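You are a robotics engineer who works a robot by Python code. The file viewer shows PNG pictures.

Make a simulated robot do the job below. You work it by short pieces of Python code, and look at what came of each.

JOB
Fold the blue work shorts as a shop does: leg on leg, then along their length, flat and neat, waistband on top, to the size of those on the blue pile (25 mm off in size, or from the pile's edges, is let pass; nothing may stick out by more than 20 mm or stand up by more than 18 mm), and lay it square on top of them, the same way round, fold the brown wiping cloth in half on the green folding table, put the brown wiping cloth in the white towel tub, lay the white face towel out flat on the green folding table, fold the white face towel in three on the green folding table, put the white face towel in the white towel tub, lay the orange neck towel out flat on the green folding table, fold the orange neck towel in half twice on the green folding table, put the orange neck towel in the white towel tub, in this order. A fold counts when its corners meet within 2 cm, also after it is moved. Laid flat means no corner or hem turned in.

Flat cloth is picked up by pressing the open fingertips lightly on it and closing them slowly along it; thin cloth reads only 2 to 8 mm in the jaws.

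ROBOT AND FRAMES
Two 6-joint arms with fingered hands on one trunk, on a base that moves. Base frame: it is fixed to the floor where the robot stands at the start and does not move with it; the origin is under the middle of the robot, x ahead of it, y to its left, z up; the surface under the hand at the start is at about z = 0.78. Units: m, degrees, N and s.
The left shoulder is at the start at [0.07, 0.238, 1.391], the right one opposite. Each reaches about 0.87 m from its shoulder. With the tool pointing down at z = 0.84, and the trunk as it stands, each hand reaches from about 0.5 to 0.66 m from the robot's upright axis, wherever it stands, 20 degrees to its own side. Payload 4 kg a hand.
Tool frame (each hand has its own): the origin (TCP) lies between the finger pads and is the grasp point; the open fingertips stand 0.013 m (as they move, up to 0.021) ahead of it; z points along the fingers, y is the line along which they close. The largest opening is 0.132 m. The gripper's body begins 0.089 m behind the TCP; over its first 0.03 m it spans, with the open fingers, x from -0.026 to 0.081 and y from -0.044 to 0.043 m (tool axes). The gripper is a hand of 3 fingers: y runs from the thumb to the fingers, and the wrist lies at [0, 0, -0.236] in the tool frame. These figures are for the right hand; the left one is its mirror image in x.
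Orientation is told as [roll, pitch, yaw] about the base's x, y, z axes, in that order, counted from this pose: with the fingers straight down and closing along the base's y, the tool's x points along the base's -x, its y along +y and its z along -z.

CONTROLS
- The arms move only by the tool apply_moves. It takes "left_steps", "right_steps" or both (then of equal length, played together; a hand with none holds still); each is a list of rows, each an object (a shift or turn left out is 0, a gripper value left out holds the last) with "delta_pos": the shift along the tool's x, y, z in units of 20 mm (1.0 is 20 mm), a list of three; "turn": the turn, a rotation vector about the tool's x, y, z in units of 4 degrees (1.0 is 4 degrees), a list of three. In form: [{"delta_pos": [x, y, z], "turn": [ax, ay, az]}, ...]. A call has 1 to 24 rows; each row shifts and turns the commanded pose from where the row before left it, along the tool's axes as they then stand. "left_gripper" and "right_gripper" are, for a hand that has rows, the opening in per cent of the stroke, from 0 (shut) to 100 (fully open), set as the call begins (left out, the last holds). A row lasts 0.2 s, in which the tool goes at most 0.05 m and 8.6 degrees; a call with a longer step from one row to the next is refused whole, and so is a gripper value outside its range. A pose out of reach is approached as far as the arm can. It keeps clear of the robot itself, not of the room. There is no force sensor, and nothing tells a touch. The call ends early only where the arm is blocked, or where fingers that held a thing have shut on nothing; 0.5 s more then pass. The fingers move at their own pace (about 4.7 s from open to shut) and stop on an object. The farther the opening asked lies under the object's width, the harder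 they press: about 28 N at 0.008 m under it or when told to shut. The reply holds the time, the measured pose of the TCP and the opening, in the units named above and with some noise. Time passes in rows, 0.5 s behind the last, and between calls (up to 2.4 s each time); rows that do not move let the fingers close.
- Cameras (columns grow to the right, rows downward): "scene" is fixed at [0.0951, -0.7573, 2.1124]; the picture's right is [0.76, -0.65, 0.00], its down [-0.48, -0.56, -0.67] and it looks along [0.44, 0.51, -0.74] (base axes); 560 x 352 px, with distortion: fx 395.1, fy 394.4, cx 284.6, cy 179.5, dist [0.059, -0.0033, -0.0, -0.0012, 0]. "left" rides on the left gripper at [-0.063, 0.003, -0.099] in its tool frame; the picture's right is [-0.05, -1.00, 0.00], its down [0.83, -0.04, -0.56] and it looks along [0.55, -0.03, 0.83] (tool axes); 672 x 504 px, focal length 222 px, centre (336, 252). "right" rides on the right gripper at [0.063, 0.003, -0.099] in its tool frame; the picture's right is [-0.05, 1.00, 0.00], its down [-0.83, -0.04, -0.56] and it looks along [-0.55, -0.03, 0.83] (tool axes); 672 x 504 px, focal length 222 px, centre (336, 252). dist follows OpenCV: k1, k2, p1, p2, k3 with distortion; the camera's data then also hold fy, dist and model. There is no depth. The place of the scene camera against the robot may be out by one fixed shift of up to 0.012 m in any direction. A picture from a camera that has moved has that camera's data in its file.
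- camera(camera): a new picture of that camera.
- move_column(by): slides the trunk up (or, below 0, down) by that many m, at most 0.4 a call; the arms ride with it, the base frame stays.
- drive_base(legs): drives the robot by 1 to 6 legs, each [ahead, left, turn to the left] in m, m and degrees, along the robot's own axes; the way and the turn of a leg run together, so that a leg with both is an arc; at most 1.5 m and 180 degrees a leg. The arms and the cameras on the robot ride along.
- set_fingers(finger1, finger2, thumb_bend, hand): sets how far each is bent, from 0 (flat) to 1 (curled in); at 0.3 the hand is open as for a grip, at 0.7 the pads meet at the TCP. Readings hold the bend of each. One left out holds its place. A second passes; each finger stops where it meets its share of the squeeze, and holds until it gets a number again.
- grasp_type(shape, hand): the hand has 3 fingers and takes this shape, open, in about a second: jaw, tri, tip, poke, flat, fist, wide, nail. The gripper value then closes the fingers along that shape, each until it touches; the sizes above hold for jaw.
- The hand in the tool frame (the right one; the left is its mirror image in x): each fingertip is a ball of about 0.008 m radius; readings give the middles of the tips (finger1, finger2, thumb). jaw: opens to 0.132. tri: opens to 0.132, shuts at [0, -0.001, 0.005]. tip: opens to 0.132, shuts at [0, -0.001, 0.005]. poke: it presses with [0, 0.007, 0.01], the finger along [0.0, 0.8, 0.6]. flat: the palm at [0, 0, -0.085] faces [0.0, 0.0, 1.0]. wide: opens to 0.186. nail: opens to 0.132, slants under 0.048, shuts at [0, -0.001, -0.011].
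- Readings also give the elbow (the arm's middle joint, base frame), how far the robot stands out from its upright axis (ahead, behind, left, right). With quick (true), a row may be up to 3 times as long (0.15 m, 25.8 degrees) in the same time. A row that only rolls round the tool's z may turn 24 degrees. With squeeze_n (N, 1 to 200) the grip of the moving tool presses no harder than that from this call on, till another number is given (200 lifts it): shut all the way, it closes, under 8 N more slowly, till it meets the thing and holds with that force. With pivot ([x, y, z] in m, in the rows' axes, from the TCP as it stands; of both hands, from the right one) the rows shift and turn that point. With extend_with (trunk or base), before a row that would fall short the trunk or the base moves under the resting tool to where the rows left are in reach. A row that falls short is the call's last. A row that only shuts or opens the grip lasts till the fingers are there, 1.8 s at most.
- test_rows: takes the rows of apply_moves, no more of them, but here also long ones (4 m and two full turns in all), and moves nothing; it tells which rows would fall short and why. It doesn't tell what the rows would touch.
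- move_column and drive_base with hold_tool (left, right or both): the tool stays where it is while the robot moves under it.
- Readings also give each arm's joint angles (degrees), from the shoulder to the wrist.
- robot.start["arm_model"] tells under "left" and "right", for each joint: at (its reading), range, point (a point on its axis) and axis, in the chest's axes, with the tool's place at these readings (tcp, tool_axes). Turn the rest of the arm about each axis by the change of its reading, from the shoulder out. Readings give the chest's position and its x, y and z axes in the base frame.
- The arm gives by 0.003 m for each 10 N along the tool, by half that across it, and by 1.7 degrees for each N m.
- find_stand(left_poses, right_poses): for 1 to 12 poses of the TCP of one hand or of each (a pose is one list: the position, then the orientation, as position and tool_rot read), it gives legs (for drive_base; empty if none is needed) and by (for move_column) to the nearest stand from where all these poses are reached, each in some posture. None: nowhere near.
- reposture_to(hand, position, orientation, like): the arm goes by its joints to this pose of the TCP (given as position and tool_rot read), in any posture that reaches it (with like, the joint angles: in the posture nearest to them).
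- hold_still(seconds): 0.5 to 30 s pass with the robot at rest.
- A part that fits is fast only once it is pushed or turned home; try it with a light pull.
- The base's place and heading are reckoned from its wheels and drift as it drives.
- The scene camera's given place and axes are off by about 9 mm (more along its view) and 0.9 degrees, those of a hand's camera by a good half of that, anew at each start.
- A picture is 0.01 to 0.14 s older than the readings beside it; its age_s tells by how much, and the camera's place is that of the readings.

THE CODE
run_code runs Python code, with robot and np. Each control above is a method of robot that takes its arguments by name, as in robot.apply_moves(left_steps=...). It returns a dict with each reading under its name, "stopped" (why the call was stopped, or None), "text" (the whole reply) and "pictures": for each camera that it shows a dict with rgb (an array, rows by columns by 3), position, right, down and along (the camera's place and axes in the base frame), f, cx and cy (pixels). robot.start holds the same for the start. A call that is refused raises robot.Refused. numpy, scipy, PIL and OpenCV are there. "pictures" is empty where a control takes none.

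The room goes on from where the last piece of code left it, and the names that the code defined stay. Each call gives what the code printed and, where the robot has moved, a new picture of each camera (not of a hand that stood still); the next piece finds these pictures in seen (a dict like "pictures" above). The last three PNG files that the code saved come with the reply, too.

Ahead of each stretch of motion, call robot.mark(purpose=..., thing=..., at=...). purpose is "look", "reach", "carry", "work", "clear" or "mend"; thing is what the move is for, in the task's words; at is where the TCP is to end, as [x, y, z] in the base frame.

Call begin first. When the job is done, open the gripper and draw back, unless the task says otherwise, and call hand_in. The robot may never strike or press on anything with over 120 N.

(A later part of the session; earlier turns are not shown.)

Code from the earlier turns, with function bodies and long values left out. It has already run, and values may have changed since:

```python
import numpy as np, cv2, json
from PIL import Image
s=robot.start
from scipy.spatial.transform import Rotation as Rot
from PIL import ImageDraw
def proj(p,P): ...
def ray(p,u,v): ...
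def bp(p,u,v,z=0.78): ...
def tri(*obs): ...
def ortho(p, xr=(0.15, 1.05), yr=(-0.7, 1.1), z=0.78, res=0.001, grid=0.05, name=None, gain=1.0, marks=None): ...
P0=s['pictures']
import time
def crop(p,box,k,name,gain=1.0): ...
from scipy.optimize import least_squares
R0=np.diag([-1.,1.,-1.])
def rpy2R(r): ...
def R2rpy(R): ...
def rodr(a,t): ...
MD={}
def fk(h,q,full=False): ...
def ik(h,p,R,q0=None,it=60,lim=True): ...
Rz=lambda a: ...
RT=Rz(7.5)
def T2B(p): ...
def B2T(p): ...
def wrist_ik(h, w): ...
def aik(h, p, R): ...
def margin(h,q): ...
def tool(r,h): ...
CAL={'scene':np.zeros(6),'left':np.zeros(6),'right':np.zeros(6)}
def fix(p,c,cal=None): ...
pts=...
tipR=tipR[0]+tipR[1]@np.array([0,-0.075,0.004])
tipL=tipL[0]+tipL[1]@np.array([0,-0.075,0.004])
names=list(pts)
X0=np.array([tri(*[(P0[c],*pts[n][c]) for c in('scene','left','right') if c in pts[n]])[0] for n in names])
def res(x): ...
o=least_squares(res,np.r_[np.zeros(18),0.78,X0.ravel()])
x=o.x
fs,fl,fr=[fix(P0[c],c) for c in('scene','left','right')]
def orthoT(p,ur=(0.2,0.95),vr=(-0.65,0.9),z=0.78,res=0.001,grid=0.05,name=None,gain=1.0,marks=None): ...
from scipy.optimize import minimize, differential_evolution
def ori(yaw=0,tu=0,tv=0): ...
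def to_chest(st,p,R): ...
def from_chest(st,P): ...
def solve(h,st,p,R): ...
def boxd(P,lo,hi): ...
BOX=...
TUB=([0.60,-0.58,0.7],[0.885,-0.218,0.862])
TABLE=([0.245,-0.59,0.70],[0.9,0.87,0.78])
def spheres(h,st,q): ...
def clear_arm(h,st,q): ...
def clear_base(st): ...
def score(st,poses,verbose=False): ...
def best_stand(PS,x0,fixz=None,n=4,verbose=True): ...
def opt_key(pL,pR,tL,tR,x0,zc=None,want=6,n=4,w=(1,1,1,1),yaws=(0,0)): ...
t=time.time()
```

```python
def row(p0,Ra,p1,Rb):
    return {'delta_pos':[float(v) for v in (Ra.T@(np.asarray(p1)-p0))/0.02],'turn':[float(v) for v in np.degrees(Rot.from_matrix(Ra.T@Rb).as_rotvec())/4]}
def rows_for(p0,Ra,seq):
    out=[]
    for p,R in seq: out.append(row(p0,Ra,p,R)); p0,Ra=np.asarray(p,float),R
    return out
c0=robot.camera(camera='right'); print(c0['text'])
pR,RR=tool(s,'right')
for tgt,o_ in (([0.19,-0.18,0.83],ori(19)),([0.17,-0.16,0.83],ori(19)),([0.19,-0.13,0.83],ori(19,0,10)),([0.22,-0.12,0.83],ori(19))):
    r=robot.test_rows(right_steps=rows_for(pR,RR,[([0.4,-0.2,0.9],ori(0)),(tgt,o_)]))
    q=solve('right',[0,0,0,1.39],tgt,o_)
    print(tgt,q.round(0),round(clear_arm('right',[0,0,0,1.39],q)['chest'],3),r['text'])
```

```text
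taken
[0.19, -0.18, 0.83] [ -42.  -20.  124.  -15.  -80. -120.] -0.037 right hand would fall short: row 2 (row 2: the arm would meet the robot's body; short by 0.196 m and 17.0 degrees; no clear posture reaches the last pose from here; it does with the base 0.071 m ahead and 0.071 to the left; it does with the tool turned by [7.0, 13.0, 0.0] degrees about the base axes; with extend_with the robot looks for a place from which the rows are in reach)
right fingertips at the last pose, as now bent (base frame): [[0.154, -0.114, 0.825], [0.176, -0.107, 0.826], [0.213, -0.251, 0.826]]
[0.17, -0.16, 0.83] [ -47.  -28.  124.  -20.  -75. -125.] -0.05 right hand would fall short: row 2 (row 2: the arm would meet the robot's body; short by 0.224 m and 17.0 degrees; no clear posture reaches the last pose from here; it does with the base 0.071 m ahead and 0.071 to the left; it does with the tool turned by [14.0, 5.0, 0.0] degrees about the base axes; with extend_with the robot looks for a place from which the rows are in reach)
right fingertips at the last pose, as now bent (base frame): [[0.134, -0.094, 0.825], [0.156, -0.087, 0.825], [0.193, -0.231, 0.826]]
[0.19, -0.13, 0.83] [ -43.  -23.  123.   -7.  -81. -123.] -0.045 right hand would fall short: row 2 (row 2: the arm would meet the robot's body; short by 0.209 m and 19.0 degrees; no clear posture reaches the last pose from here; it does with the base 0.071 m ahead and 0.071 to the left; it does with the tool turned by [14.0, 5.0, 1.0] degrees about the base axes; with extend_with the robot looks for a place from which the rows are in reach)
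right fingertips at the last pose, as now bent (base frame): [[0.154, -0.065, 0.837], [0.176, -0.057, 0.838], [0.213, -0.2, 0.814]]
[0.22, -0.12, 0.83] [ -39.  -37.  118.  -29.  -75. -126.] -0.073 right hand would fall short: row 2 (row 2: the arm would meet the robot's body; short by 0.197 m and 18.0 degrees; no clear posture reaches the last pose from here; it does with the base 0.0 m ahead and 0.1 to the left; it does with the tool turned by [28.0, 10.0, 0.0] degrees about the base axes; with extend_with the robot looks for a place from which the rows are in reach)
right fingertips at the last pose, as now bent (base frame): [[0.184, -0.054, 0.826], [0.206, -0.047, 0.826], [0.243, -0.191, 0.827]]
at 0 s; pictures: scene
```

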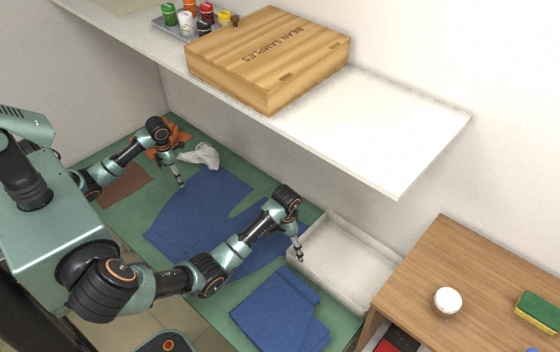

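```python
import re
print({k:v for k,v in r.items() if k!='pictures'}.keys())
data=[]
t=time.time()
for z in(0.78,0.88,0.98):
    for x in(0.15,0.2,0.25,0.3,0.35,0.4,0.45,0.5,0.55):
        r=robot.test_rows(right_steps=rows_for(pR,RR,[([0.48,-0.33,0.88],ori(0)),([x,-0.38,z],ori(0)),([x,0.1,z],ori(0))]))
        m=re.search(r'\(row (\d+): ([^;]*); short by ([\d.]+) m',r['text'])
        if m and m.group(1)=='3':
            y=0.1-float(m.group(3)); q=solve('right',[0,0,0,1.39],[x,y,z],ori(0))
            print(z,x,'y %.3f'%y,None if q is None else q.round(0),m.group(2)); data.append((x,y,z,q,m.group(2)))
        else: print(z,x,r['text'][:130])
print(time.time()-t)
```

```text
dict_keys(['stopped', 'text', 'right hand would fall short', 'right fingertips at the last pose, as now bent (base frame)'])
0.78 0.15 y -0.201 [-46. -11. 117.  -8. -70. -95.] the arm would meet the robot's body
0.78 0.2 y -0.204 [-37.  -9. 114.  -7. -76. -94.] the arm would meet the robot's body
0.78 0.25 y -0.198 [-29. -10. 109.  -9. -80. -93.] the arm would meet the robot's body
0.78 0.3 y -0.191 [-20. -10. 103.  -9. -83. -92.] the arm would meet the robot's body
0.78 0.35 y -0.183 [-11. -10.  96. -10. -85. -91.] the arm would meet the robot's body
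0.78 0.4 y -0.174 [ -2. -10.  87. -10. -85. -89.] the arm would meet the robot's body
0.78 0.45 y -0.165 [  7. -10.  76. -10. -83. -88.] the arm would meet the robot's body
0.78 0.5 y -0.155 [ 18. -10.  62.  -9. -80. -85.] the arm would meet the robot's body
0.78 0.55 y -0.088 [ 36. -14.  32. -13. -69. -77.] the arm would meet the robot's body
0.88 0.15 right hand would fall short: row 2, 3 (row 2: joint 1 at its end (1 is at the shoulder); short by 0.019 m and 0.0 degrees; no clea
0.88 0.2 y -0.218 [-41. -10. 134.  -7. -93. -97.] the arm would meet the robot's body
0.88 0.25 y -0.215 [-31.  -9. 129.  -8. -98. -96.] the arm would meet the robot's body
0.88 0.3 y -0.209 [ -21.  -10.  122.   -9. -101.  -95.] the arm would meet the robot's body
0.88 0.35 y -0.200 [ -11.  -10.  114.  -10. -103.  -94.] the arm would meet the robot's body
0.88 0.4 y -0.192 [  -2.  -10.  105.  -10. -103.  -93.] the arm would meet the robot's body
0.88 0.45 y -0.183 [   6.  -10.   95.  -10. -102.  -91.] the arm would meet the robot's body
0.88 0.5 y -0.174 [ 16. -10.  83.  -9. -99. -89.] the arm would meet the robot's body
0.88 0.55 y -0.141 [ 26. -12.  67. -11. -94. -85.] the arm would meet the robot's body
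0.98 0.15 right hand would fall short: row 2, 3 (row 2: the arm can't take that pose from this posture; short by 0.117 m and 0.0 degrees; no
0.98 0.2 right hand would fall short: row 2, 3 (row 2: the arm can't take that pose from this posture; short by 0.077 m and 0.0 degrees; no
0.98 0.25 right hand would fall short: row 2, 3 (row 2: the arm can't take that pose from this posture; short by 0.04 m and 0.0 degrees; no 
0.98 0.3 right hand would fall short: row 2, 3 (row 2: the arm can't take that pose from this posture; short by 0.004 m and 0.0 degrees; no
0.98 0.35 y -0.306 [  -7.   26.  127.   29. -116.  -73.] joint 5 at its end (1 is at the shoulder)
0.98 0.4 y -0.322 [   2.   24.  117.   27. -116.  -78.] joint 5 at its end (1 is at the shoulder)
0.98 0.45 y -0.333 [  11.   21.  106.   23. -116.  -84.] joint 5 at its end (1 is at the shoulder)
0.98 0.5 y -0.308 [  20.   13.   96.   13. -116.  -89.] joint 5 at its end (1 is at the shoulder)
0.98 0.55 y -0.152 [  29.  -13.   82.  -12. -111.  -88.] the arm would meet the robot's body
7.653210163116455
at 0 s; pictures: scene
```

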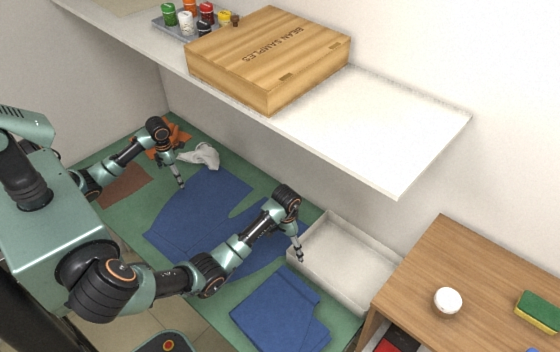

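```python
pL,RL=tool(s,'left')
CH=np.array([0.003,0,1.39])
lim={}
for h,(p0,Ra) in (('right',(pR,RR)),('left',(pL,RL))):
  for q3 in(45,90):
    for q1 in(-30,0,20,25,30,35,40,45,50,60,70,80):
        qa=MD[h]['at'].copy(); qb=qa.copy(); qb[[0,1,2,3,4]]=[q1,2,q3,0,-80]
        seq=[fk(h,qa+(qb-qa)*t) for t in(0.25,0.5,0.75,1)]
        q2s=np.arange(-6,-23.1,-1.0)
        for q2 in q2s:
            q=qb.copy(); q[1]=q2; seq.append(fk(h,q))
        r=robot.test_rows(**{h+'_steps':rows_for(p0,Ra,[(p+CH,R) for p,R in seq])})
        m=re.search(r'\(row (\d+): ([^;]*); short by ([\d.]+) m',r['text'])
        if m: k=int(m.group(1))-5; print(h,q3,q1,'first short at q2',q2s[k] if k>=0 else k,m.group(2),m.group(3))
        else: print(h,q3,q1,'ok')
```

```text
right 45 -30 first short at q2 -6.0 the arm would meet the robot's body 0.015
right 45 0 first short at q2 -11.0 the arm would meet the robot's body 0.011
right 45 20 first short at q2 -11.0 the arm would meet the robot's body 0.014
right 45 25 first short at q2 -12.0 the arm would meet the robot's body 0.007
right 45 30 first short at q2 -14.0 the arm would meet the robot's body 0.013
right 45 35 first short at q2 -15.0 the arm would meet the robot's body 0.007
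right 45 40 first short at q2 -17.0 the arm would meet the robot's body 0.014
right 45 45 first short at q2 -18.0 the arm would meet the robot's body 0.011
right 45 50 first short at q2 -19.0 the arm would meet the robot's body 0.007
right 45 60 first short at q2 -21.0 the arm would meet the robot's body 0.007
right 45 70 first short at q2 -23.0 the arm would meet the robot's body 0.011
right 45 80 ok
right 90 -30 first short at q2 -10.0 the arm would meet the robot's body 0.009
right 90 0 first short at q2 -11.0 the arm would meet the robot's body 0.009
right 90 20 first short at q2 -11.0 the arm would meet the robot's body 0.01
right 90 25 first short at q2 -12.0 the arm would meet the robot's body 0.004
right 90 30 first short at q2 -14.0 the arm would meet the robot's body 0.008
right 90 35 first short at q2 -15.0 the arm would meet the robot's body 0.004
right 90 40 first short at q2 -17.0 the arm would meet the robot's body 0.01
right 90 45 first short at q2 -18.0 the arm would meet the robot's body 0.006
right 90 50 first short at q2 -19.0 the arm would meet the robot's body 0.005
right 90 60 first short at q2 -21.0 the arm would meet the robot's body 0.004
right 90 70 first short at q2 -23.0 the arm would meet the robot's body 0.008
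right 90 80 ok
left 45 -30 first short at q2 -6.0 the arm would meet the robot's body 0.013
left 45 0 first short at q2 -11.0 the arm would meet the robot's body 0.013
left 45 20 first short at q2 -10.0 the arm would meet the robot's body 0.003
left 45 25 first short at q2 -12.0 the arm would meet the robot's body 0.009
left 45 30 first short at q2 -14.0 the arm would meet the robot's body 0.015
left 45 35 first short at q2 -15.0 the arm would meet the robot's body 0.007
left 45 40 first short at q2 -17.0 the arm would meet the robot's body 0.016
left 45 45 first short at q2 -18.0 the arm would meet the robot's body 0.012
left 45 50 first short at q2 -19.0 the arm would meet the robot's body 0.008
left 45 60 first short at q2 -21.0 the arm would meet the robot's body 0.007
left 45 70 first short at q2 -23.0 the arm would meet the robot's body 0.011
left 45 80 ok
left 90 -30 first short at q2 -10.0 the arm would meet the robot's body 0.012
left 90 0 first short at q2 -11.0 the arm would meet the robot's body 0.013
left 90 20 first short at q2 -10.0 the arm would meet the robot's body 0.004
left 90 25 first short at q2 -12.0 the arm would meet the robot's body 0.009
left 90 30 first short at q2 -14.0 the arm would meet the robot's body 0.013
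left 90 35 first short at q2 -15.0 the arm would meet the robot's body 0.008
left 90 40 first short at q2 -16.0 the arm would meet the robot's body 0.004
left 90 45 first short at q2 -18.0 the arm would meet the robot's body 0.011
left 90 50 first short at q2 -19.0 the arm would meet the robot's body 0.009
left 90 60 first short at q2 -21.0 the arm would meet the robot's body 0.009
left 90 70 first short at q2 -23.0 the arm would meet the robot's body 0.011
left 90 80 ok
at 0 s; pictures: scene
```

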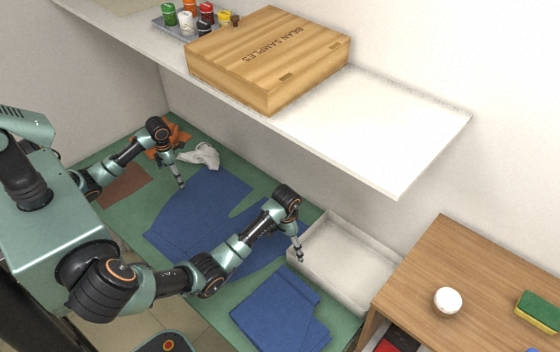

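```python
def q2lim(q): 
    l=np.interp(q[0],[20,25,30,35,40,45,50,60,70,80],[-9.7,-11.3,-13,-14.4,-15.7,-17,-18.3,-20.3,-22,-23])
    if q[0]<-15: l+=np.interp(q[2],[45,90],[5,0.7])
    return l
def margin(h,q):
    r=MD[h]['rng'].copy(); r[2,0]=14; r[1,0]=q2lim(q)
    return np.minimum(q-r[:,0],r[:,1]-q)
def clear_arm(h,st,q):
    P,r=spheres(h,st,q); o={k:(boxd(P,*b)-r).min() for k,b in BOX.items()}
    o['tub']=(boxd(P,*TUB)-r).min()
    o['table']=(boxd(P[:8],*TABLE)-r[:8]).min()
    Pc=(P-[st[0],st[1],st[3]])@Rz(st[2])
    o['chest']=(boxd(Pc[5:],[-0.04,-0.15,-0.24],[0.14,0.15,0.08])-r[5:]).min()
    return {k:float(v) for k,v in o.items()}
def clear_base(st):
    Rb=Rz(st[2])[:2,:2]; c=np.array(st[:2])
    col=np.array([[-0.03,0.13],[-0.03,-0.13],[-0.2,0.13],[-0.2,-0.13]])@Rb.T+c
    bs=np.array([[0.24,0.24],[0.24,-0.24],[-0.24,0.24],[-0.24,-0.24]])@Rb.T+c
    return dict(col=float(0.235-col[:,0].max()),wall=float(0.82-bs[:,1].max()),rightleg=float(bs[:,1].min()+0.52) if bs[:,0].max()>0.22 else 1)
for zc in(1.39,1.33):
    print('#### zc',zc)
    opt_key([0.76,0.38,0.795],[0.335,0.27,0.795],(0,0),(0,0),[0.17,0.48,-18,1.35],zc=zc,n=2,want=4)
    opt_key([0.76,0.14,1.03],[0.335,0.13,0.93],(0,0),(0,0),[0.15,0.4,-25,1.4],zc=zc,n=2,want=4)
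    opt_key([0.76,-0.15,0.81],[0.335,-0.05,0.81],(0,5),(0,30),[0.17,0.13,-30,1.35],zc=zc,n=2,want=4)
```

```text
#### zc 1.39
stand [  0.185   0.5   -19.703   1.39 ] tilts [-0. -5.  4. 13.] margin 4.0
  left [ 43. -13.  22.  -5. -64. 120.] {'back': 0.051}
  right [ -34.   -5.  114.    9.  -82. -114.] {'chest': 0.058}
  arm-arm 0.296
  base {'col': 0.035, 'wall': 0.013, 'rightleg': 0.713}
stand [  0.175   0.475 -32.961   1.39 ] tilts [-0. -4.  4.  4.] margin 4.0
  left [ 66. -17.  23.  -4. -87. 139.] {'back': 0.051}
  right [ -15.   -5.  127.    1. -111. -124.] {'chest': 0.043}
  arm-arm 0.261
  base {'col': 0.014, 'wall': 0.013, 'rightleg': 0.663}
stand [  0.178   0.122 -31.881   1.39 ] tilts [  9. -12.   6.  43.] margin 4.0
  left [ 44. -13.  22.  -7. -52. 133.] {'back': 0.068, 'tub': 0.038}
  right [ -20.   -5.   97.   34.  -96. -125.] {}
  arm-arm 0.283
  base {'col': 0.013, 'wall': 0.368, 'rightleg': 0.311}
#### zc 1.33
stand [  0.163   0.504 -18.013   1.33 ] tilts [-2. -4.  4. 13.] margin 4.0
  left [ 49. -14.  22.  -5. -72. 120.] {'back': 0.048}
  right [ -33.   -5.  125.    9.  -92. -110.] {'chest': 0.03}
  arm-arm 0.283
  base {'col': 0.06, 'wall': 0.014, 'rightleg': 0.722}
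stand [  0.116   0.468 -29.367   1.33 ] tilts [ 9. -9. 16.  2.] margin 4.0
  left [ 72. -18.  22.  -6. -82. 136.] {'back': 0.069}
  right [ -14.   -6.  136.    5. -110. -119.] {'chest': 0.039}
  arm-arm 0.255
  base {'col': 0.081, 'wall': 0.025, 'rightleg': 0.661}
stand [  0.177   0.141 -32.402   1.33 ] tilts [ 5. -7.  7. 40.] margin 4.0
  left [ 51. -14.  22.  -8. -65. 136.] {'back': 0.06, 'tub': 0.033}
  right [ -22.   -5.  111.   33. -105. -119.] {'chest': 0.061}
  arm-arm 0.275
  base {'col': 0.013, 'wall': 0.348, 'rightleg': 0.33}
at 0 s; pictures: none, as the robot has not moved
```

```python
from scipy.interpolate import CubicSpline, PchipInterpolator
from scipy.spatial.transform import Slerp
ST={'r':s}; CMD={}; LOG=[]
def upd(r):
    if 'left_position' in r: ST['r']=r
    return r
def meas(h,r=None):
    p,R=tool(r or ST['r'],h); return RT.T@p,RT.T@R
def stand(r=None):
    r=r or ST['r']; c=B2T(r['chest position']); ax=np.array(r['chest axes'])[0]
    hd=np.degrees(np.arctan2(ax[1],ax[0]))
    # the chest axes are told in a form checked against the heading reading
    hd=r['robot x, y, heading'][2]-7.5
    c[:2]-=(Rz(hd)@[0.003,0,0])[:2]
    return np.array([c[0],c[1],hd,c[2]])
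def sync(hs=('left','right')):
    for h in hs: CMD[h]=meas(h)
sync()
def path(p0,Ra,wps,n,ease=True,tk=None):
    P=np.array([p0]+[np.asarray(w[0],float) for w in wps]); Rs=Rot.from_matrix([Ra]+[w[1] for w in wps])
    if tk is None:
        d=np.linalg.norm(np.diff(P,axis=0),axis=1)+0.15*(Rs[:-1].inv()*Rs[1:]).magnitude()+1e-6; tk=np.r_[0,np.cumsum(d)]/d.sum()
    t=np.arange(1,n+1)/n
    if ease: t=0.35*t+0.65*(1-np.cos(np.pi*t))/2
    t=np.clip(t,0,1); tk=np.array(tk,float); tk[-1]=1
    pp=PchipInterpolator(tk,P)(t); RR_=Slerp(tk,Rs)(t).as_matrix()
    return list(zip(pp,RR_))
def plan(left=None,right=None,n=None,v=0.04,w=7.0,tk=None,ease=True,start=None):
    W={h:x for h,x in(('left',left),('right',right)) if x is not None}; C=start or CMD
    for nn in ([n] if n else range(2,200)):
        S={h:path(*C[h],W[h],nn,ease,tk) for h in W}
        ok=True
        for h in S:
            rs=rows_for(*C[h],S[h])
            if max(np.linalg.norm(r['delta_pos'])*0.02 for r in rs)>v or max(np.linalg.norm(r['turn'])*4 for r in rs)>w: ok=False
        if ok or n: return S
def check(S,st=None,test=True,show=True,every=0):
    st0=st; st=stand() if st is None else st; n=len(next(iter(S.values()))); worst={}
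    for i in range(n):
        Q={}
        for h in('left','right'):
            if h not in S and st0 is not None: continue
            p,R=S[h][i] if h in S else CMD[h]
            q=solve(h,st,p,R)
            if q is None: worst[h+' unreachable']=(-1,i); continue
            Q[h]=q
            if h not in S: continue
            if every and (i%every==0 or i==n-1): print(i,h,np.round(p,3),q.round(0))
            mg=margin(h,q); items={'j%d'%(k+1):mg[k] for k in range(6) if mg[k]<12}; items.update({k:v for k,v in clear_arm(h,st,q).items() if v<0.05})
            for k,v in items.items():
                if h+' '+k not in worst or v<worst[h+' '+k][0]: worst[h+' '+k]=(round(float(v),3),i)
        if len(Q)==2:
            A,ra=spheres('left',st,Q['left']);B,rb=spheres('right',st,Q['right'])
            d=float((np.linalg.norm(A[:,None]-B[None],axis=-1)-ra[:,None]-rb[None]).min())
            if d<0.05 and('arms' not in worst or d<worst['arms'][0]): worst['arms']=(round(d,3),i)
    if show: print('rows',n,'tight:',worst)
    if test and st0 is None:
        k=max(1,int(np.ceil(n/24))); idx=sorted(set(list(range(n-1,-1,-k))))
        r=robot.test_rows(**{h+'_steps':rows_for(*CMD[h],[S[h][i] for i in idx]) for h in S})
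        txt=' | '.join(l for l in r['text'].split('\n') if 'fingertips at' not in l)
        if show: print(txt)
        return 'would fall short: row' not in txt
def brief(r=None):
    r=r or ST['r']
    for h in('left','right'):
        p,R=meas(h,r); e=(p-CMD[h][0])*1000
        print(h,'at',p.round(4),'off cmd mm',e.round(1),'gap',r[h+'_finger_gap'],'bend',r[h+'_bend'],'q',r[h+'_joint angles'])
    print('stand',stand(r).round(3),'clock',r['clock'],'stopped',r['stopped'])
def go(S,gl=None,gr=None,quiet=False,**kw):
    n=len(next(iter(S.values()))); k=int(np.ceil(n/24)); b=np.linspace(0,n,k+1).round().astype(int)
    for j in range(k):
        a={h+'_steps':rows_for(*CMD[h],S[h][b[j]:b[j+1]]) for h in S}
        if j==0:
            if gl is not None: a['left_gripper']=gl
            if gr is not None: a['right_gripper']=gr
        r=upd(robot.apply_moves(**a,**kw)); LOG.append(r)
        for h in S: CMD[h]=S[h][b[j+1]-1]
        if r['stopped'] or 'short' in r['text']:
            print('!!',r['stopped'],r['text']); brief(r); sync(list(S)); return r
    if not quiet: brief(r)
    return r
def mark(purpose,thing,p): robot.mark(purpose=purpose,thing=thing,at=[float(v) for v in T2B(p)])
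def leg(a,b):
    d=Rz(-a[2])[:2,:2]@(np.array(b[:2])-a[:2]); th=b[2]-a[2]; t=np.radians(th)
    k=1 if abs(t)<1e-6 else (t/2)/np.sin(t/2)
    d=k*Rz(-th/2)[:2,:2]@d; return [float(d[0]),float(d[1]),float(th)]
def drive(*targets,hold=None):
    a=stand(); legs=[]
    for b in targets: legs.append(leg(a,b)); a=np.array(b,float)
    kw={'hold_tool':hold} if hold else {}
    t0=ST['r']['clock']; r=upd(robot.drive_base(legs=legs,**kw)); LOG.append(r); sync(); print('legs',np.round(legs,3).tolist(),'took',round(r['clock']-t0,1)); brief(r)
    extra=[l for l in r['text'].split('\n') if l.split(':')[0] not in s]
    if extra: print(extra)
    return r
def ride(a,b,p,R):
    # pose now (stand a) that will be (p,R) at stand b
    M=Rz(a[2]-b[2]); return M@(np.asarray(p,float)-[b[0],b[1],b[3]])+[a[0],a[1],a[3]],M@R
def pic(c):
    p=robot.camera(camera=c)['pictures'][c]; return fix(p,c)
def pct(g): return float(g/0.132*100)
S0=np.array([0.185,0.50,-20,1.39]); a=stand(); print(a)
L1=ride(a,S0,[0.74,0.45,0.90],ori(0)); R1=ride(a,S0,[0.36,0.235,0.90],ori(0))
print(L1[0],R1[0]); S=plan([L1],[R1]); check(S,every=4)
score(S0,{'left':([0.74,0.45,0.90],ori(0)),'right':([0.36,0.235,0.90],ori(0))},True)
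```

```text
[ 9.08619942e-04  7.72300545e-04 -7.20000000e+00  1.39010000e+00]
[0.55319394 0.07497425 0.9001    ] [ 0.23027011 -0.21887129  0.9001    ]
0 left [0.505 0.279 0.983] [  13.   22.  103.   24. -115.   96.]
0 right [ 0.55  -0.258  0.983] [  34.   -7.   76.   -6. -109.  -89.]
4 left [0.522 0.206 0.953] [  17.    6.   96.    6. -113.   98.]
4 right [ 0.435 -0.244  0.953] [  11.  -10.  103.  -11. -114. -100.]
8 left [0.544 0.114 0.916] [  21.   -8.   83.   -8. -104.  107.]
8 right [ 0.291 -0.226  0.916] [ -17.  -18.  125.  -18. -107. -117.]
11 left [0.553 0.075 0.9  ] [ 24. -13.  75. -12. -99. 113.]
11 right [ 0.23  -0.219  0.9  ] [ -30.  -21.  131.  -19.  -99. -124.]
rows 12 tight: {'left j5': (-0.26, 1), 'right j2': (-12.234, 11), 'right j5': (0.969, 4), 'left j2': (-1.616, 11), 'right chest': (-0.032, 11)}
left hand would fall short: row 11, 12 (row 11: the arm would meet the robot's body; short by 0.009 m and 1.0 degrees; the last pose is in reach with the trunk moved by 0.1 m; with extend_with the robot looks for a place from which the rows are in reach) | right hand would fall short: row 5, 6, 7, 8, 9, 10, 11, 12 (row 5: the arm would meet the robot's body; short by 0.033 m and 2.0 degrees; no clear posture reaches the last pose from here; it does with the base 0.071 m ahead and 0.071 to the left; it does with the tool turned by [14.0, 5.0, 0.0] degrees about the base axes; with extend_with the robot looks for a place from which the rows are in reach)
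  left [ 24. -13.  75. -12. -99. 113.] {'back': 0.071}
  right [ -30.  -21.  131.  -19.  -99. -124.] {'chest': -0.032}
  arm-arm 0.212
  base {'col': 0.034, 'wall': 0.012, 'rightleg': 0.712}
at 0 s; pictures: scene
```

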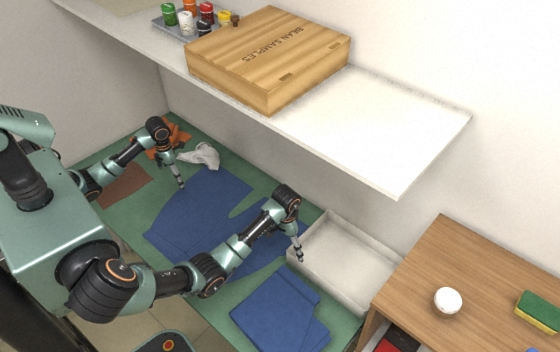

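```python
for z in(0.12,0.16,0.2,0.24):
    print(z,[bp(fs,u,v,z)[:2].round(3).tolist() for u,v in((131,351.5),(158,333),(171,329),(184,335),(195,351),(168,344.5))])
def clear_base(st):
    Rb=Rz(st[2])[:2,:2]; c=np.array(st[:2])
    col=np.array([[-0.03,0.13],[-0.03,-0.13],[-0.2,0.13],[-0.2,-0.13]])@Rb.T+c
    bs=np.array([[0.19,0.2],[0.19,-0.2],[-0.19,0.2],[-0.19,-0.2]])@Rb.T+c
    return dict(col=float(0.235-col[:,0].max()),wall=float(0.84-0.05-bs[:,1].max()),rightleg=float(bs[:,1].min()-0.05+0.52) if bs[:,0].max()>0.17 else 1)
for zc in(1.39,1.33,1.27):
    print('#### zc',zc)
    opt_key([0.76,0.382,0.797],[0.33,0.26,0.797],(0,0),(0,0),[0.19,0.52,-18,1.35],zc=zc,n=3,want=2.5,w=(0.5,4,0.5,4))
```

```text
0.12 [[0.004, 0.272], [0.144, 0.268], [0.202, 0.243], [0.236, 0.174], [0.237, 0.072], [0.154, 0.185]]
0.16 [[0.006, 0.252], [0.143, 0.247], [0.2, 0.223], [0.233, 0.155], [0.234, 0.055], [0.153, 0.166]]
0.2 [[0.008, 0.231], [0.142, 0.227], [0.198, 0.203], [0.23, 0.137], [0.231, 0.039], [0.151, 0.147]]
0.24 [[0.01, 0.211], [0.141, 0.207], [0.196, 0.183], [0.228, 0.118], [0.229, 0.022], [0.15, 0.129]]
#### zc 1.39
stand [  0.205   0.526 -21.716   1.39 ] tilts [-2. -2.  5.  2.] margin 2.5
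  left [ 45. -14.  19.  -9. -66. 126.] {'back': 0.048, 'leftwall': 0.075}
  right [ -39.   -6.  117.   -1.  -75. -116.] {'chest': 0.047}
  arm-arm 0.29
  base {'col': 0.009, 'wall': 0.008, 'rightleg': 0.739}
#### zc 1.33
stand [  0.18    0.53  -19.444   1.33 ] tilts [-3. -2.  6.  2.] margin 2.5
  left [ 51. -16.  19.  -7. -73. 124.] {'back': 0.046, 'leftwall': 0.065}
  right [ -38.   -7.  128.   -1.  -85. -114.] {'chest': 0.021}
  arm-arm 0.279
  base {'col': 0.04, 'wall': 0.009, 'rightleg': 0.748}
#### zc 1.27
stand [  0.174   0.532 -18.216   1.27 ] tilts [-7. -0.  6.  2.] margin 2.5
  left [ 57. -17.  19.  -5. -83. 124.] {'back': 0.039, 'leftwall': 0.06}
  right [ -38.   -6.  139.   -1.  -96. -113.] {'chest': 0.009}
  arm-arm 0.273
  base {'col': 0.049, 'wall': 0.008, 'rightleg': 0.753}
at 0 s; pictures: none, as the robot has not moved
```

```python
S0=np.array([0.20,0.53,-21,1.39]); a=stand()
Lp=([0.745,0.46,0.915],ori(0,5,-3)); Rp=([0.33,0.235,0.865],ori(0,0,9))
print(score(S0,{'left':Lp,'right':Rp},True))
L1=ride(a,S0,*Lp); R1=ride(a,S0,*Rp)
Rm=([0.40,-0.30,0.91],ori(7,0,5))
S=plan([L1],[Rm,R1]); ok=check(S,every=4)
if ok:
    mark('reach','blue work shorts',Lp[0])
    go(S,gl=pct(0.048),gr=pct(0.048))
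    drive(S0)
    print(ST['r']['text'])
```

```text
left [ 19. -16.  84. -14. -97. 113.] {'back': 0.075, 'leftwall': 0.069}
  right [ -33.    9.  126.   16.  -96. -105.] {'chest': 0.071}
  arm-arm 0.287
  base {'col': 0.016, 'wall': 0.005, 'rightleg': 0.745}
-5.835586233664106
0 left [0.504 0.281 0.984] [  13.   22.  103.   24. -115.   96.]
0 right [ 0.553 -0.265  0.98 ] [  34.   -6.   74.   -5. -109.  -89.]
4 left [0.516 0.218 0.964] [  15.    9.  101.   11. -113.   98.]
4 right [ 0.464 -0.295  0.934] [  17.    2.   93.    5. -110.  -98.]
8 left [0.533 0.132 0.937] [  16.   -6.   93.   -5. -106.  104.]
8 right [ 0.325 -0.293  0.889] [  -9.   10.  113.   17. -105. -101.]
12 left [0.545 0.07  0.917] [ 18. -15.  85. -13. -98. 112.]
12 right [ 0.212 -0.26   0.867] [ -30.   10.  125.   17.  -97. -104.]
13 left [0.547 0.063 0.915] [ 19. -16.  84. -14. -97. 113.]
13 right [ 0.198 -0.255  0.865] [ -33.    9.  126.   16.  -96. -105.]
rows 14 tight: {'left j5': (-0.123, 0), 'right j2': (8.504, 0), 'right j5': (5.23, 3), 'left j2': (-5.836, 13)}
left hand would fall short: row 11, 12, 13, 14 (row 11: the arm would meet the robot's body; short by 0.014 m and 1.0 degrees; no clear posture reaches the last pose from here; it does with the base -0.071 m ahead and -0.071 to the left; it does with the tool turned by [-14.0, -5.0, -1.0] degrees about the base axes; with extend_with the robot looks for a place from which the rows are in reach)
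at 0 s; pictures: scene
```

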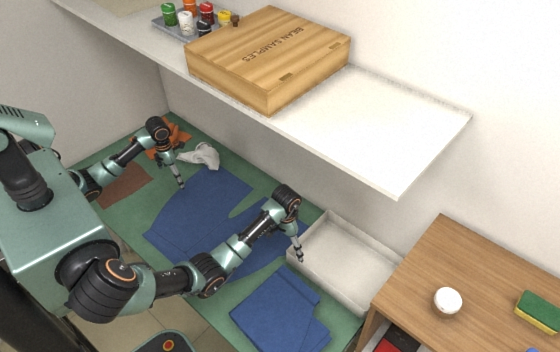

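```python
Lp=([0.75,0.45,0.905],ori(0,0,-14)); Rp=([0.33,0.245,0.86],ori(0,0,7))
print(score(S0,{'left':Lp,'right':Rp},True))
L1=ride(a,S0,*Lp); R1=ride(a,S0,*Rp)
Rm=([0.40,-0.30,0.91],ori(7,0,4))
S=plan([L1],[Rm,R1]); ok=check(S)
if ok:
    mark('reach','blue work shorts',Lp[0])
    go(S,gl=pct(0.048),gr=pct(0.048))
    drive(S0)
    print(ST['r']['text'])
```

```text
left [ 20.  -9.  81.   5. -95. 114.] {'back': 0.061, 'leftwall': 0.069}
  right [ -34.    3.  127.    9.  -95. -109.] {'chest': 0.052}
  arm-arm 0.305
  base {'col': 0.016, 'wall': 0.005, 'rightleg': 0.745}
0.9743729840348916
rows 14 tight: {'left j5': (-0.008, 0), 'right j2': (8.495, 0), 'right j5': (5.112, 3), 'left j2': (0.974, 13)}
every row is in reach
left at [0.5533 0.0543 0.9056] off cmd mm [-0.8  0.1  0.5] gap 0.0477 bend [0.56, 0.56, 0.56] q [19.6, -8.5, 0.0, 81.9, 4.7, -95.9, 114.6]
right at [ 0.194  -0.2457  0.8605] off cmd mm [-1.2 -0.7  0.4] gap 0.0477 bend [0.55, 0.55, 0.56] q [-33.9, 2.5, 0.0, 127.1, 8.6, -95.4, -109.4]
stand [-1.00e-03 -0.00e+00 -7.20e+00  1.39e+00] clock 3.9 stopped None
legs [[0.066, 0.565, -13.8]] took 3.8
left at [0.7499 0.4507 0.9058] off cmd mm [0. 0. 0.] gap 0.0477 bend [0.56, 0.56, 0.56] q [19.6, -8.5, 0.0, 82.0, 4.7, -96.0, 114.6]
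right at [0.3321 0.241  0.8609] off cmd mm [0. 0. 0.] gap 0.0477 bend [0.55, 0.55, 0.56] q [-33.9, 2.4, 0.0, 127.2, 8.5, -95.5, -109.5]
stand [  0.198   0.525 -20.8     1.39 ] clock 7.7 stopped None
clock: 7.7
left_position: [0.6847, 0.5447, 0.9058]
left_tool_rot: [-13.9, 0.1, 8.2]
left_finger_gap: 0.0477
left_shape: jaw
left_bend: [0.56, 0.56, 0.56]
left_fingertips: [[-0.0127, 0.0318, 0.0051], [0.0122, 0.0316, 0.0051], [-0.0002, -0.0337, 0.0035]]
left_joint angles: [19.6, -8.5, 0.0, 82.0, 4.7, -96.0, 114.6]
left_elbow: [0.371, 0.684, 1.102]
right_position: [0.2978, 0.2823, 0.8609]
right_tool_rot: [6.8, -0.1, 8.2]
right_finger_gap: 0.0477
right_shape: jaw
right_bend: [0.55, 0.55, 0.56]
right_fingertips: [[0.012, 0.0317, 0.0048], [-0.0118, 0.0311, 0.0048], [0.0004, -0.0327, 0.0035]]
right_joint angles: [-33.9, 2.4, 0.0, 127.2, 8.5, -95.5, -109.5]
right_elbow: [-0.01, 0.32, 1.108]
trunk travel left (down, up): [-0.836, 0.104]
robot x, y, heading: [0.1283, 0.5443, -13.3]
stands out: [0.61, 0.25, 0.3, 0.3]
chest position: [0.131, 0.5453, 1.3901]
chest axes: [[0.9735, -0.2288, -0.0015], [0.2288, 0.9735, -0.0004], [0.0015, 0.0, 1.0]]
at 8 s; pictures: scene, right, left
```

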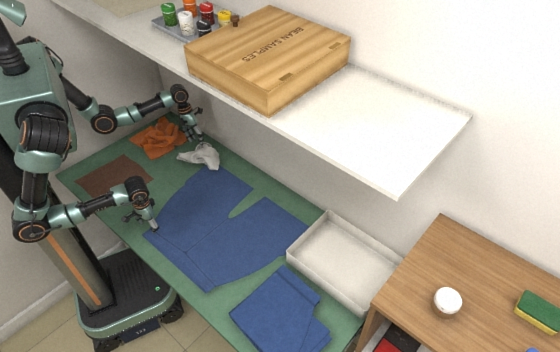

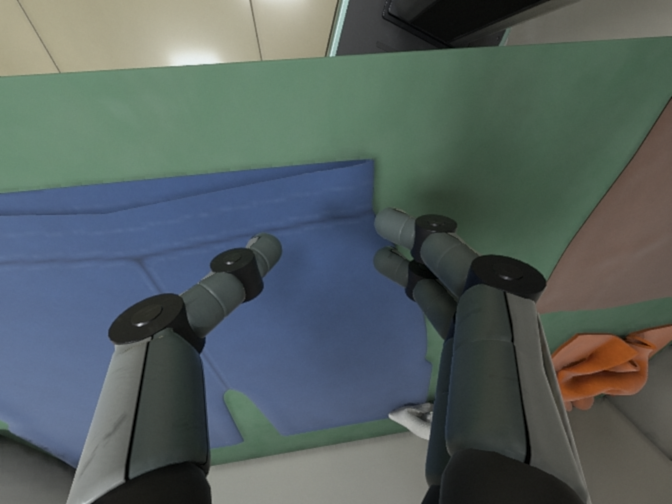

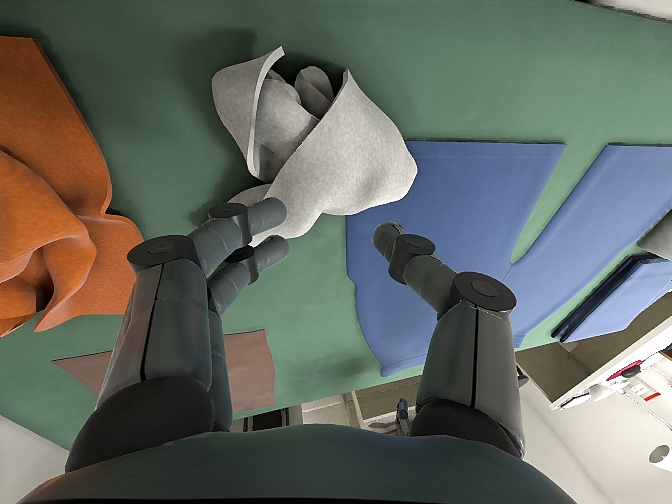

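```python
PICS=[]
def grab(cs=('scene','left','right'),avg=1):
    o={}
    for c in cs:
        p=robot.camera(camera=c)['pictures'][c]
        if avg>1:
            acc=[p]+[robot.camera(camera=c)['pictures'][c] for _ in range(avg-1)]
            p=dict(p); p['rgb']=np.mean([a['rgb'] for a in acc],0).round().astype(np.uint8)
            for k in('position','right','down','along'): p[k]=np.mean([a[k] for a in acc],0)
        o[c]=p
    PICS.append((ST['r']['clock'],o)); return {c:fix(p,c) for c,p in o.items()}
G=grab(avg=4)
orthoT(G['left'],(0.5,0.92),(0.0,0.85),z=0.785,res=0.0006,name='o1.png',gain=1.2)
orthoT(G['right'],(0.22,0.6),(-0.1,0.6),z=0.785,res=0.0005,name='o2.png',gain=1.2)
orthoT(G['scene'],name='o3.png',z=0.785,gain=1.3)
```

```text
at 8 s; pictures: o1.png, o2.png, o3.png
```

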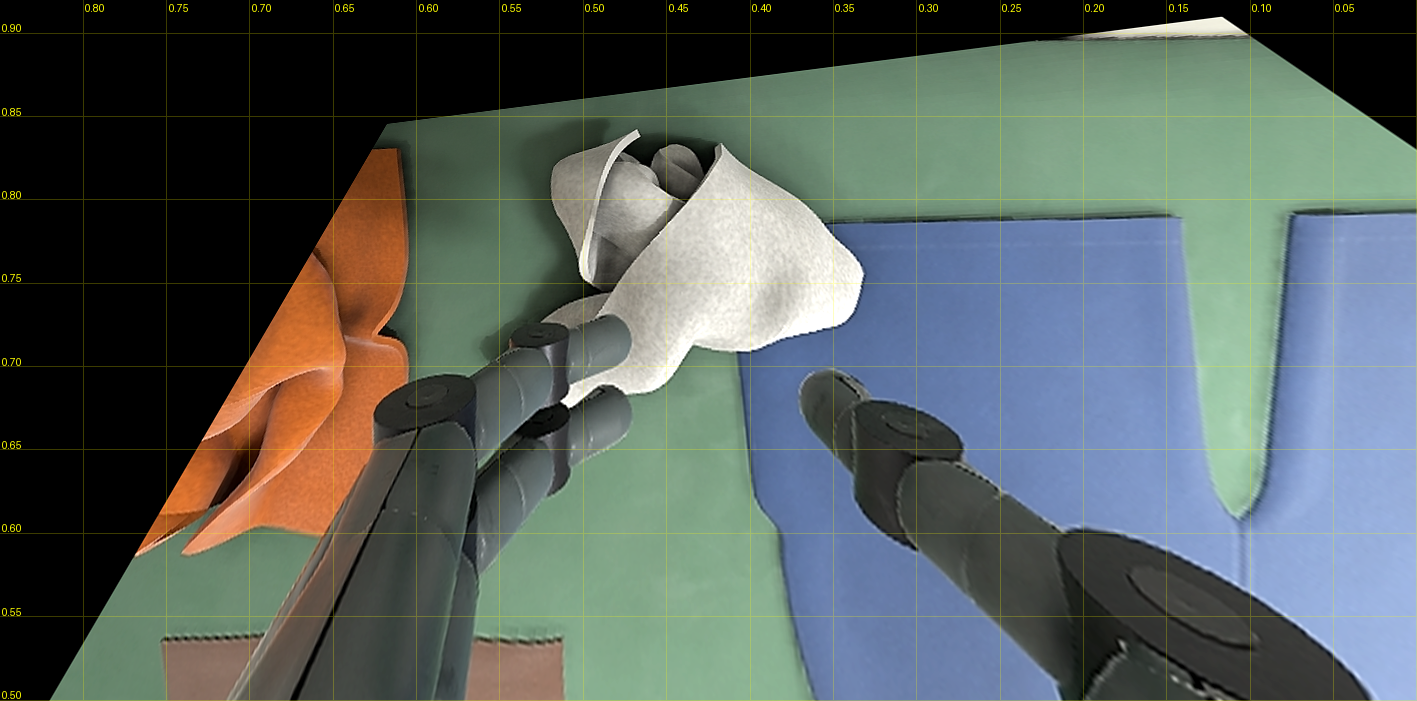

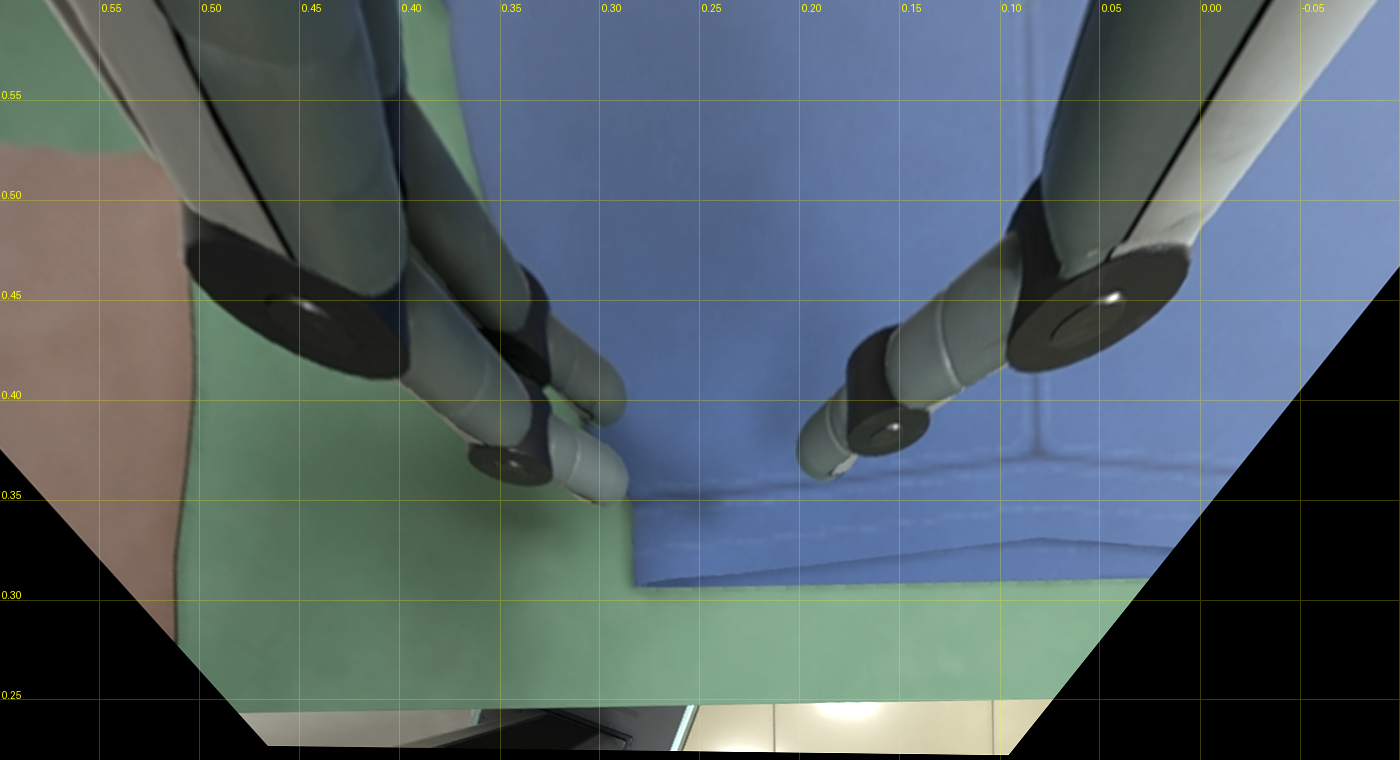

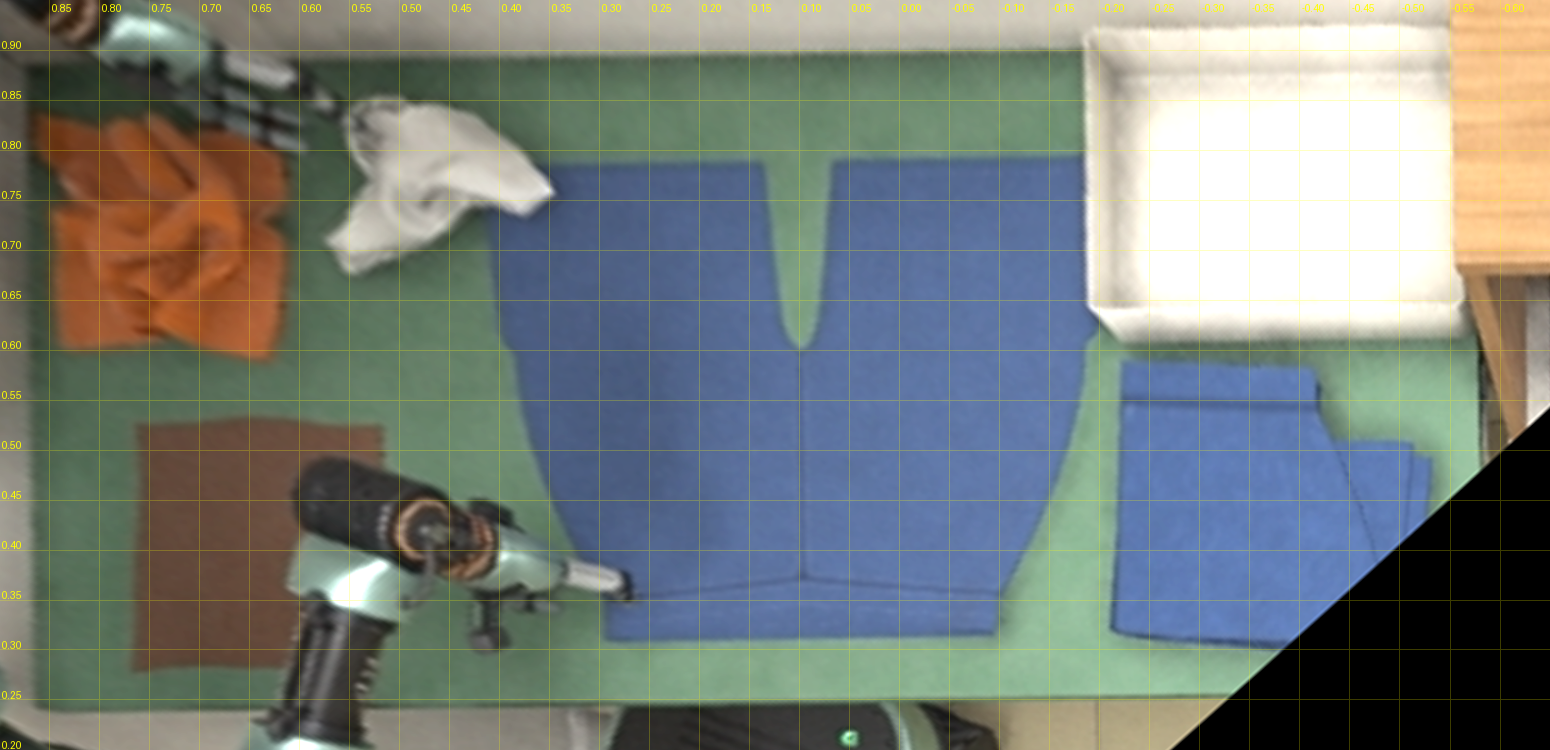

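```python
def montage(items,name,half=16,k=8,cols=6,gain=1.2):
    tiles=[]
    for lab,p,uv,rad in items:
        u0,v0=int(round(uv[0])),int(round(uv[1]))
        im=cv2.copyMakeBorder(p['rgb'],60,60,60,60,cv2.BORDER_CONSTANT)[v0+60-half:v0+61+half,u0+60-half:u0+61+half]
        im=cv2.resize(im,None,fx=k,fy=k,interpolation=cv2.INTER_CUBIC).astype(float); im=np.clip((im-im.min())*255/(np.percentile(im,99.5)-im.min()+1),0,255).astype(np.uint8)
        I=Image.fromarray(im);D=ImageDraw.Draw(I); c=((uv[0]-u0+half+0.5)*k,(uv[1]-v0+half+0.5)*k)
        D.line([c[0]-4,c[1],c[0]+4,c[1]],fill=(255,0,0));D.line([c[0],c[1]-4,c[0],c[1]+4],fill=(255,0,0))
        if rad is not None: D.line([tuple((np.array(q)-[u0,v0]+half+0.5)*k) for q in rad],fill=(255,0,0))
        D.text((2,2),'%s %.1f,%.1f'%(lab,uv[0],uv[1]),fill=(255,255,0)); tiles.append(np.array(I))
    while len(tiles)%cols: tiles.append(np.zeros_like(tiles[0]))
    Image.fromarray(np.vstack([np.hstack(tiles[i:i+cols]) for i in range(0,len(tiles),cols)])).save(name)
def ballrim(p,C,r=0.008):
    d=C-p['position']; d/=np.linalg.norm(d); a=np.cross(d,[0.3,0.5,0.8]); a/=np.linalg.norm(a); b=np.cross(d,a); t=np.linspace(0,2*np.pi,40)
    return proj(p,C+r*(np.cos(t)[:,None]*a+np.sin(t)[:,None]*b))
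def nominal(h,p):
    # tool pose from the told camera pose
    sg=1 if h=='right' else -1
    return None
items=[]
for h in('left','right'):
    for rr,p in((s,fix(P0[h],h)),(ST['r'],G[h])):
        tp,tR=tool(rr,h)
        for i,f in enumerate(rr[h+'_fingertips']):
            C=tp+tR@np.array(f); items.append((h[0]+str(i),p,proj(p,C),ballrim(p,C)))
montage(items,'m1.png',half=28,k=4)
feat={'wl':(0.308,0.297,0.783),'wr':(0.306,-0.105,0.783),'seam':(0.371,0.100,0.785),'crotch':(0.6,0.104,0.783),'hIL':(0.79,0.142,0.783),'hIR':(0.791,0.072,0.783),'b1':(0.529,0.521,0.781),'b2':(0.28,0.528,0.781),'b3':(0.528,0.768,0.781),'b4':(0.28,0.772,0.781),'or':(0.592,0.634,0.785),'or2':(0.835,0.625,0.785)}
views={'s1':G['scene'],'l0':fl,'r0':fr,'l1':G['left'],'r1':G['right']}
items=[]
for n,P in feat.items():
    for vn,p in views.items():
        uv=proj(p,T2B(P))
        if np.isfinite(uv).all() and 0<uv[0]<p['rgb'].shape[1] and 0<uv[1]<p['rgb'].shape[0]: items.append((n+' '+vn,p,uv,None))
print(len(items))
montage(items[:24],'m2.png',half=20,k=6); montage(items[24:],'m3.png',half=20,k=6)
```

```text
42
at 8 s; pictures: m1.png, m2.png, m3.png
```

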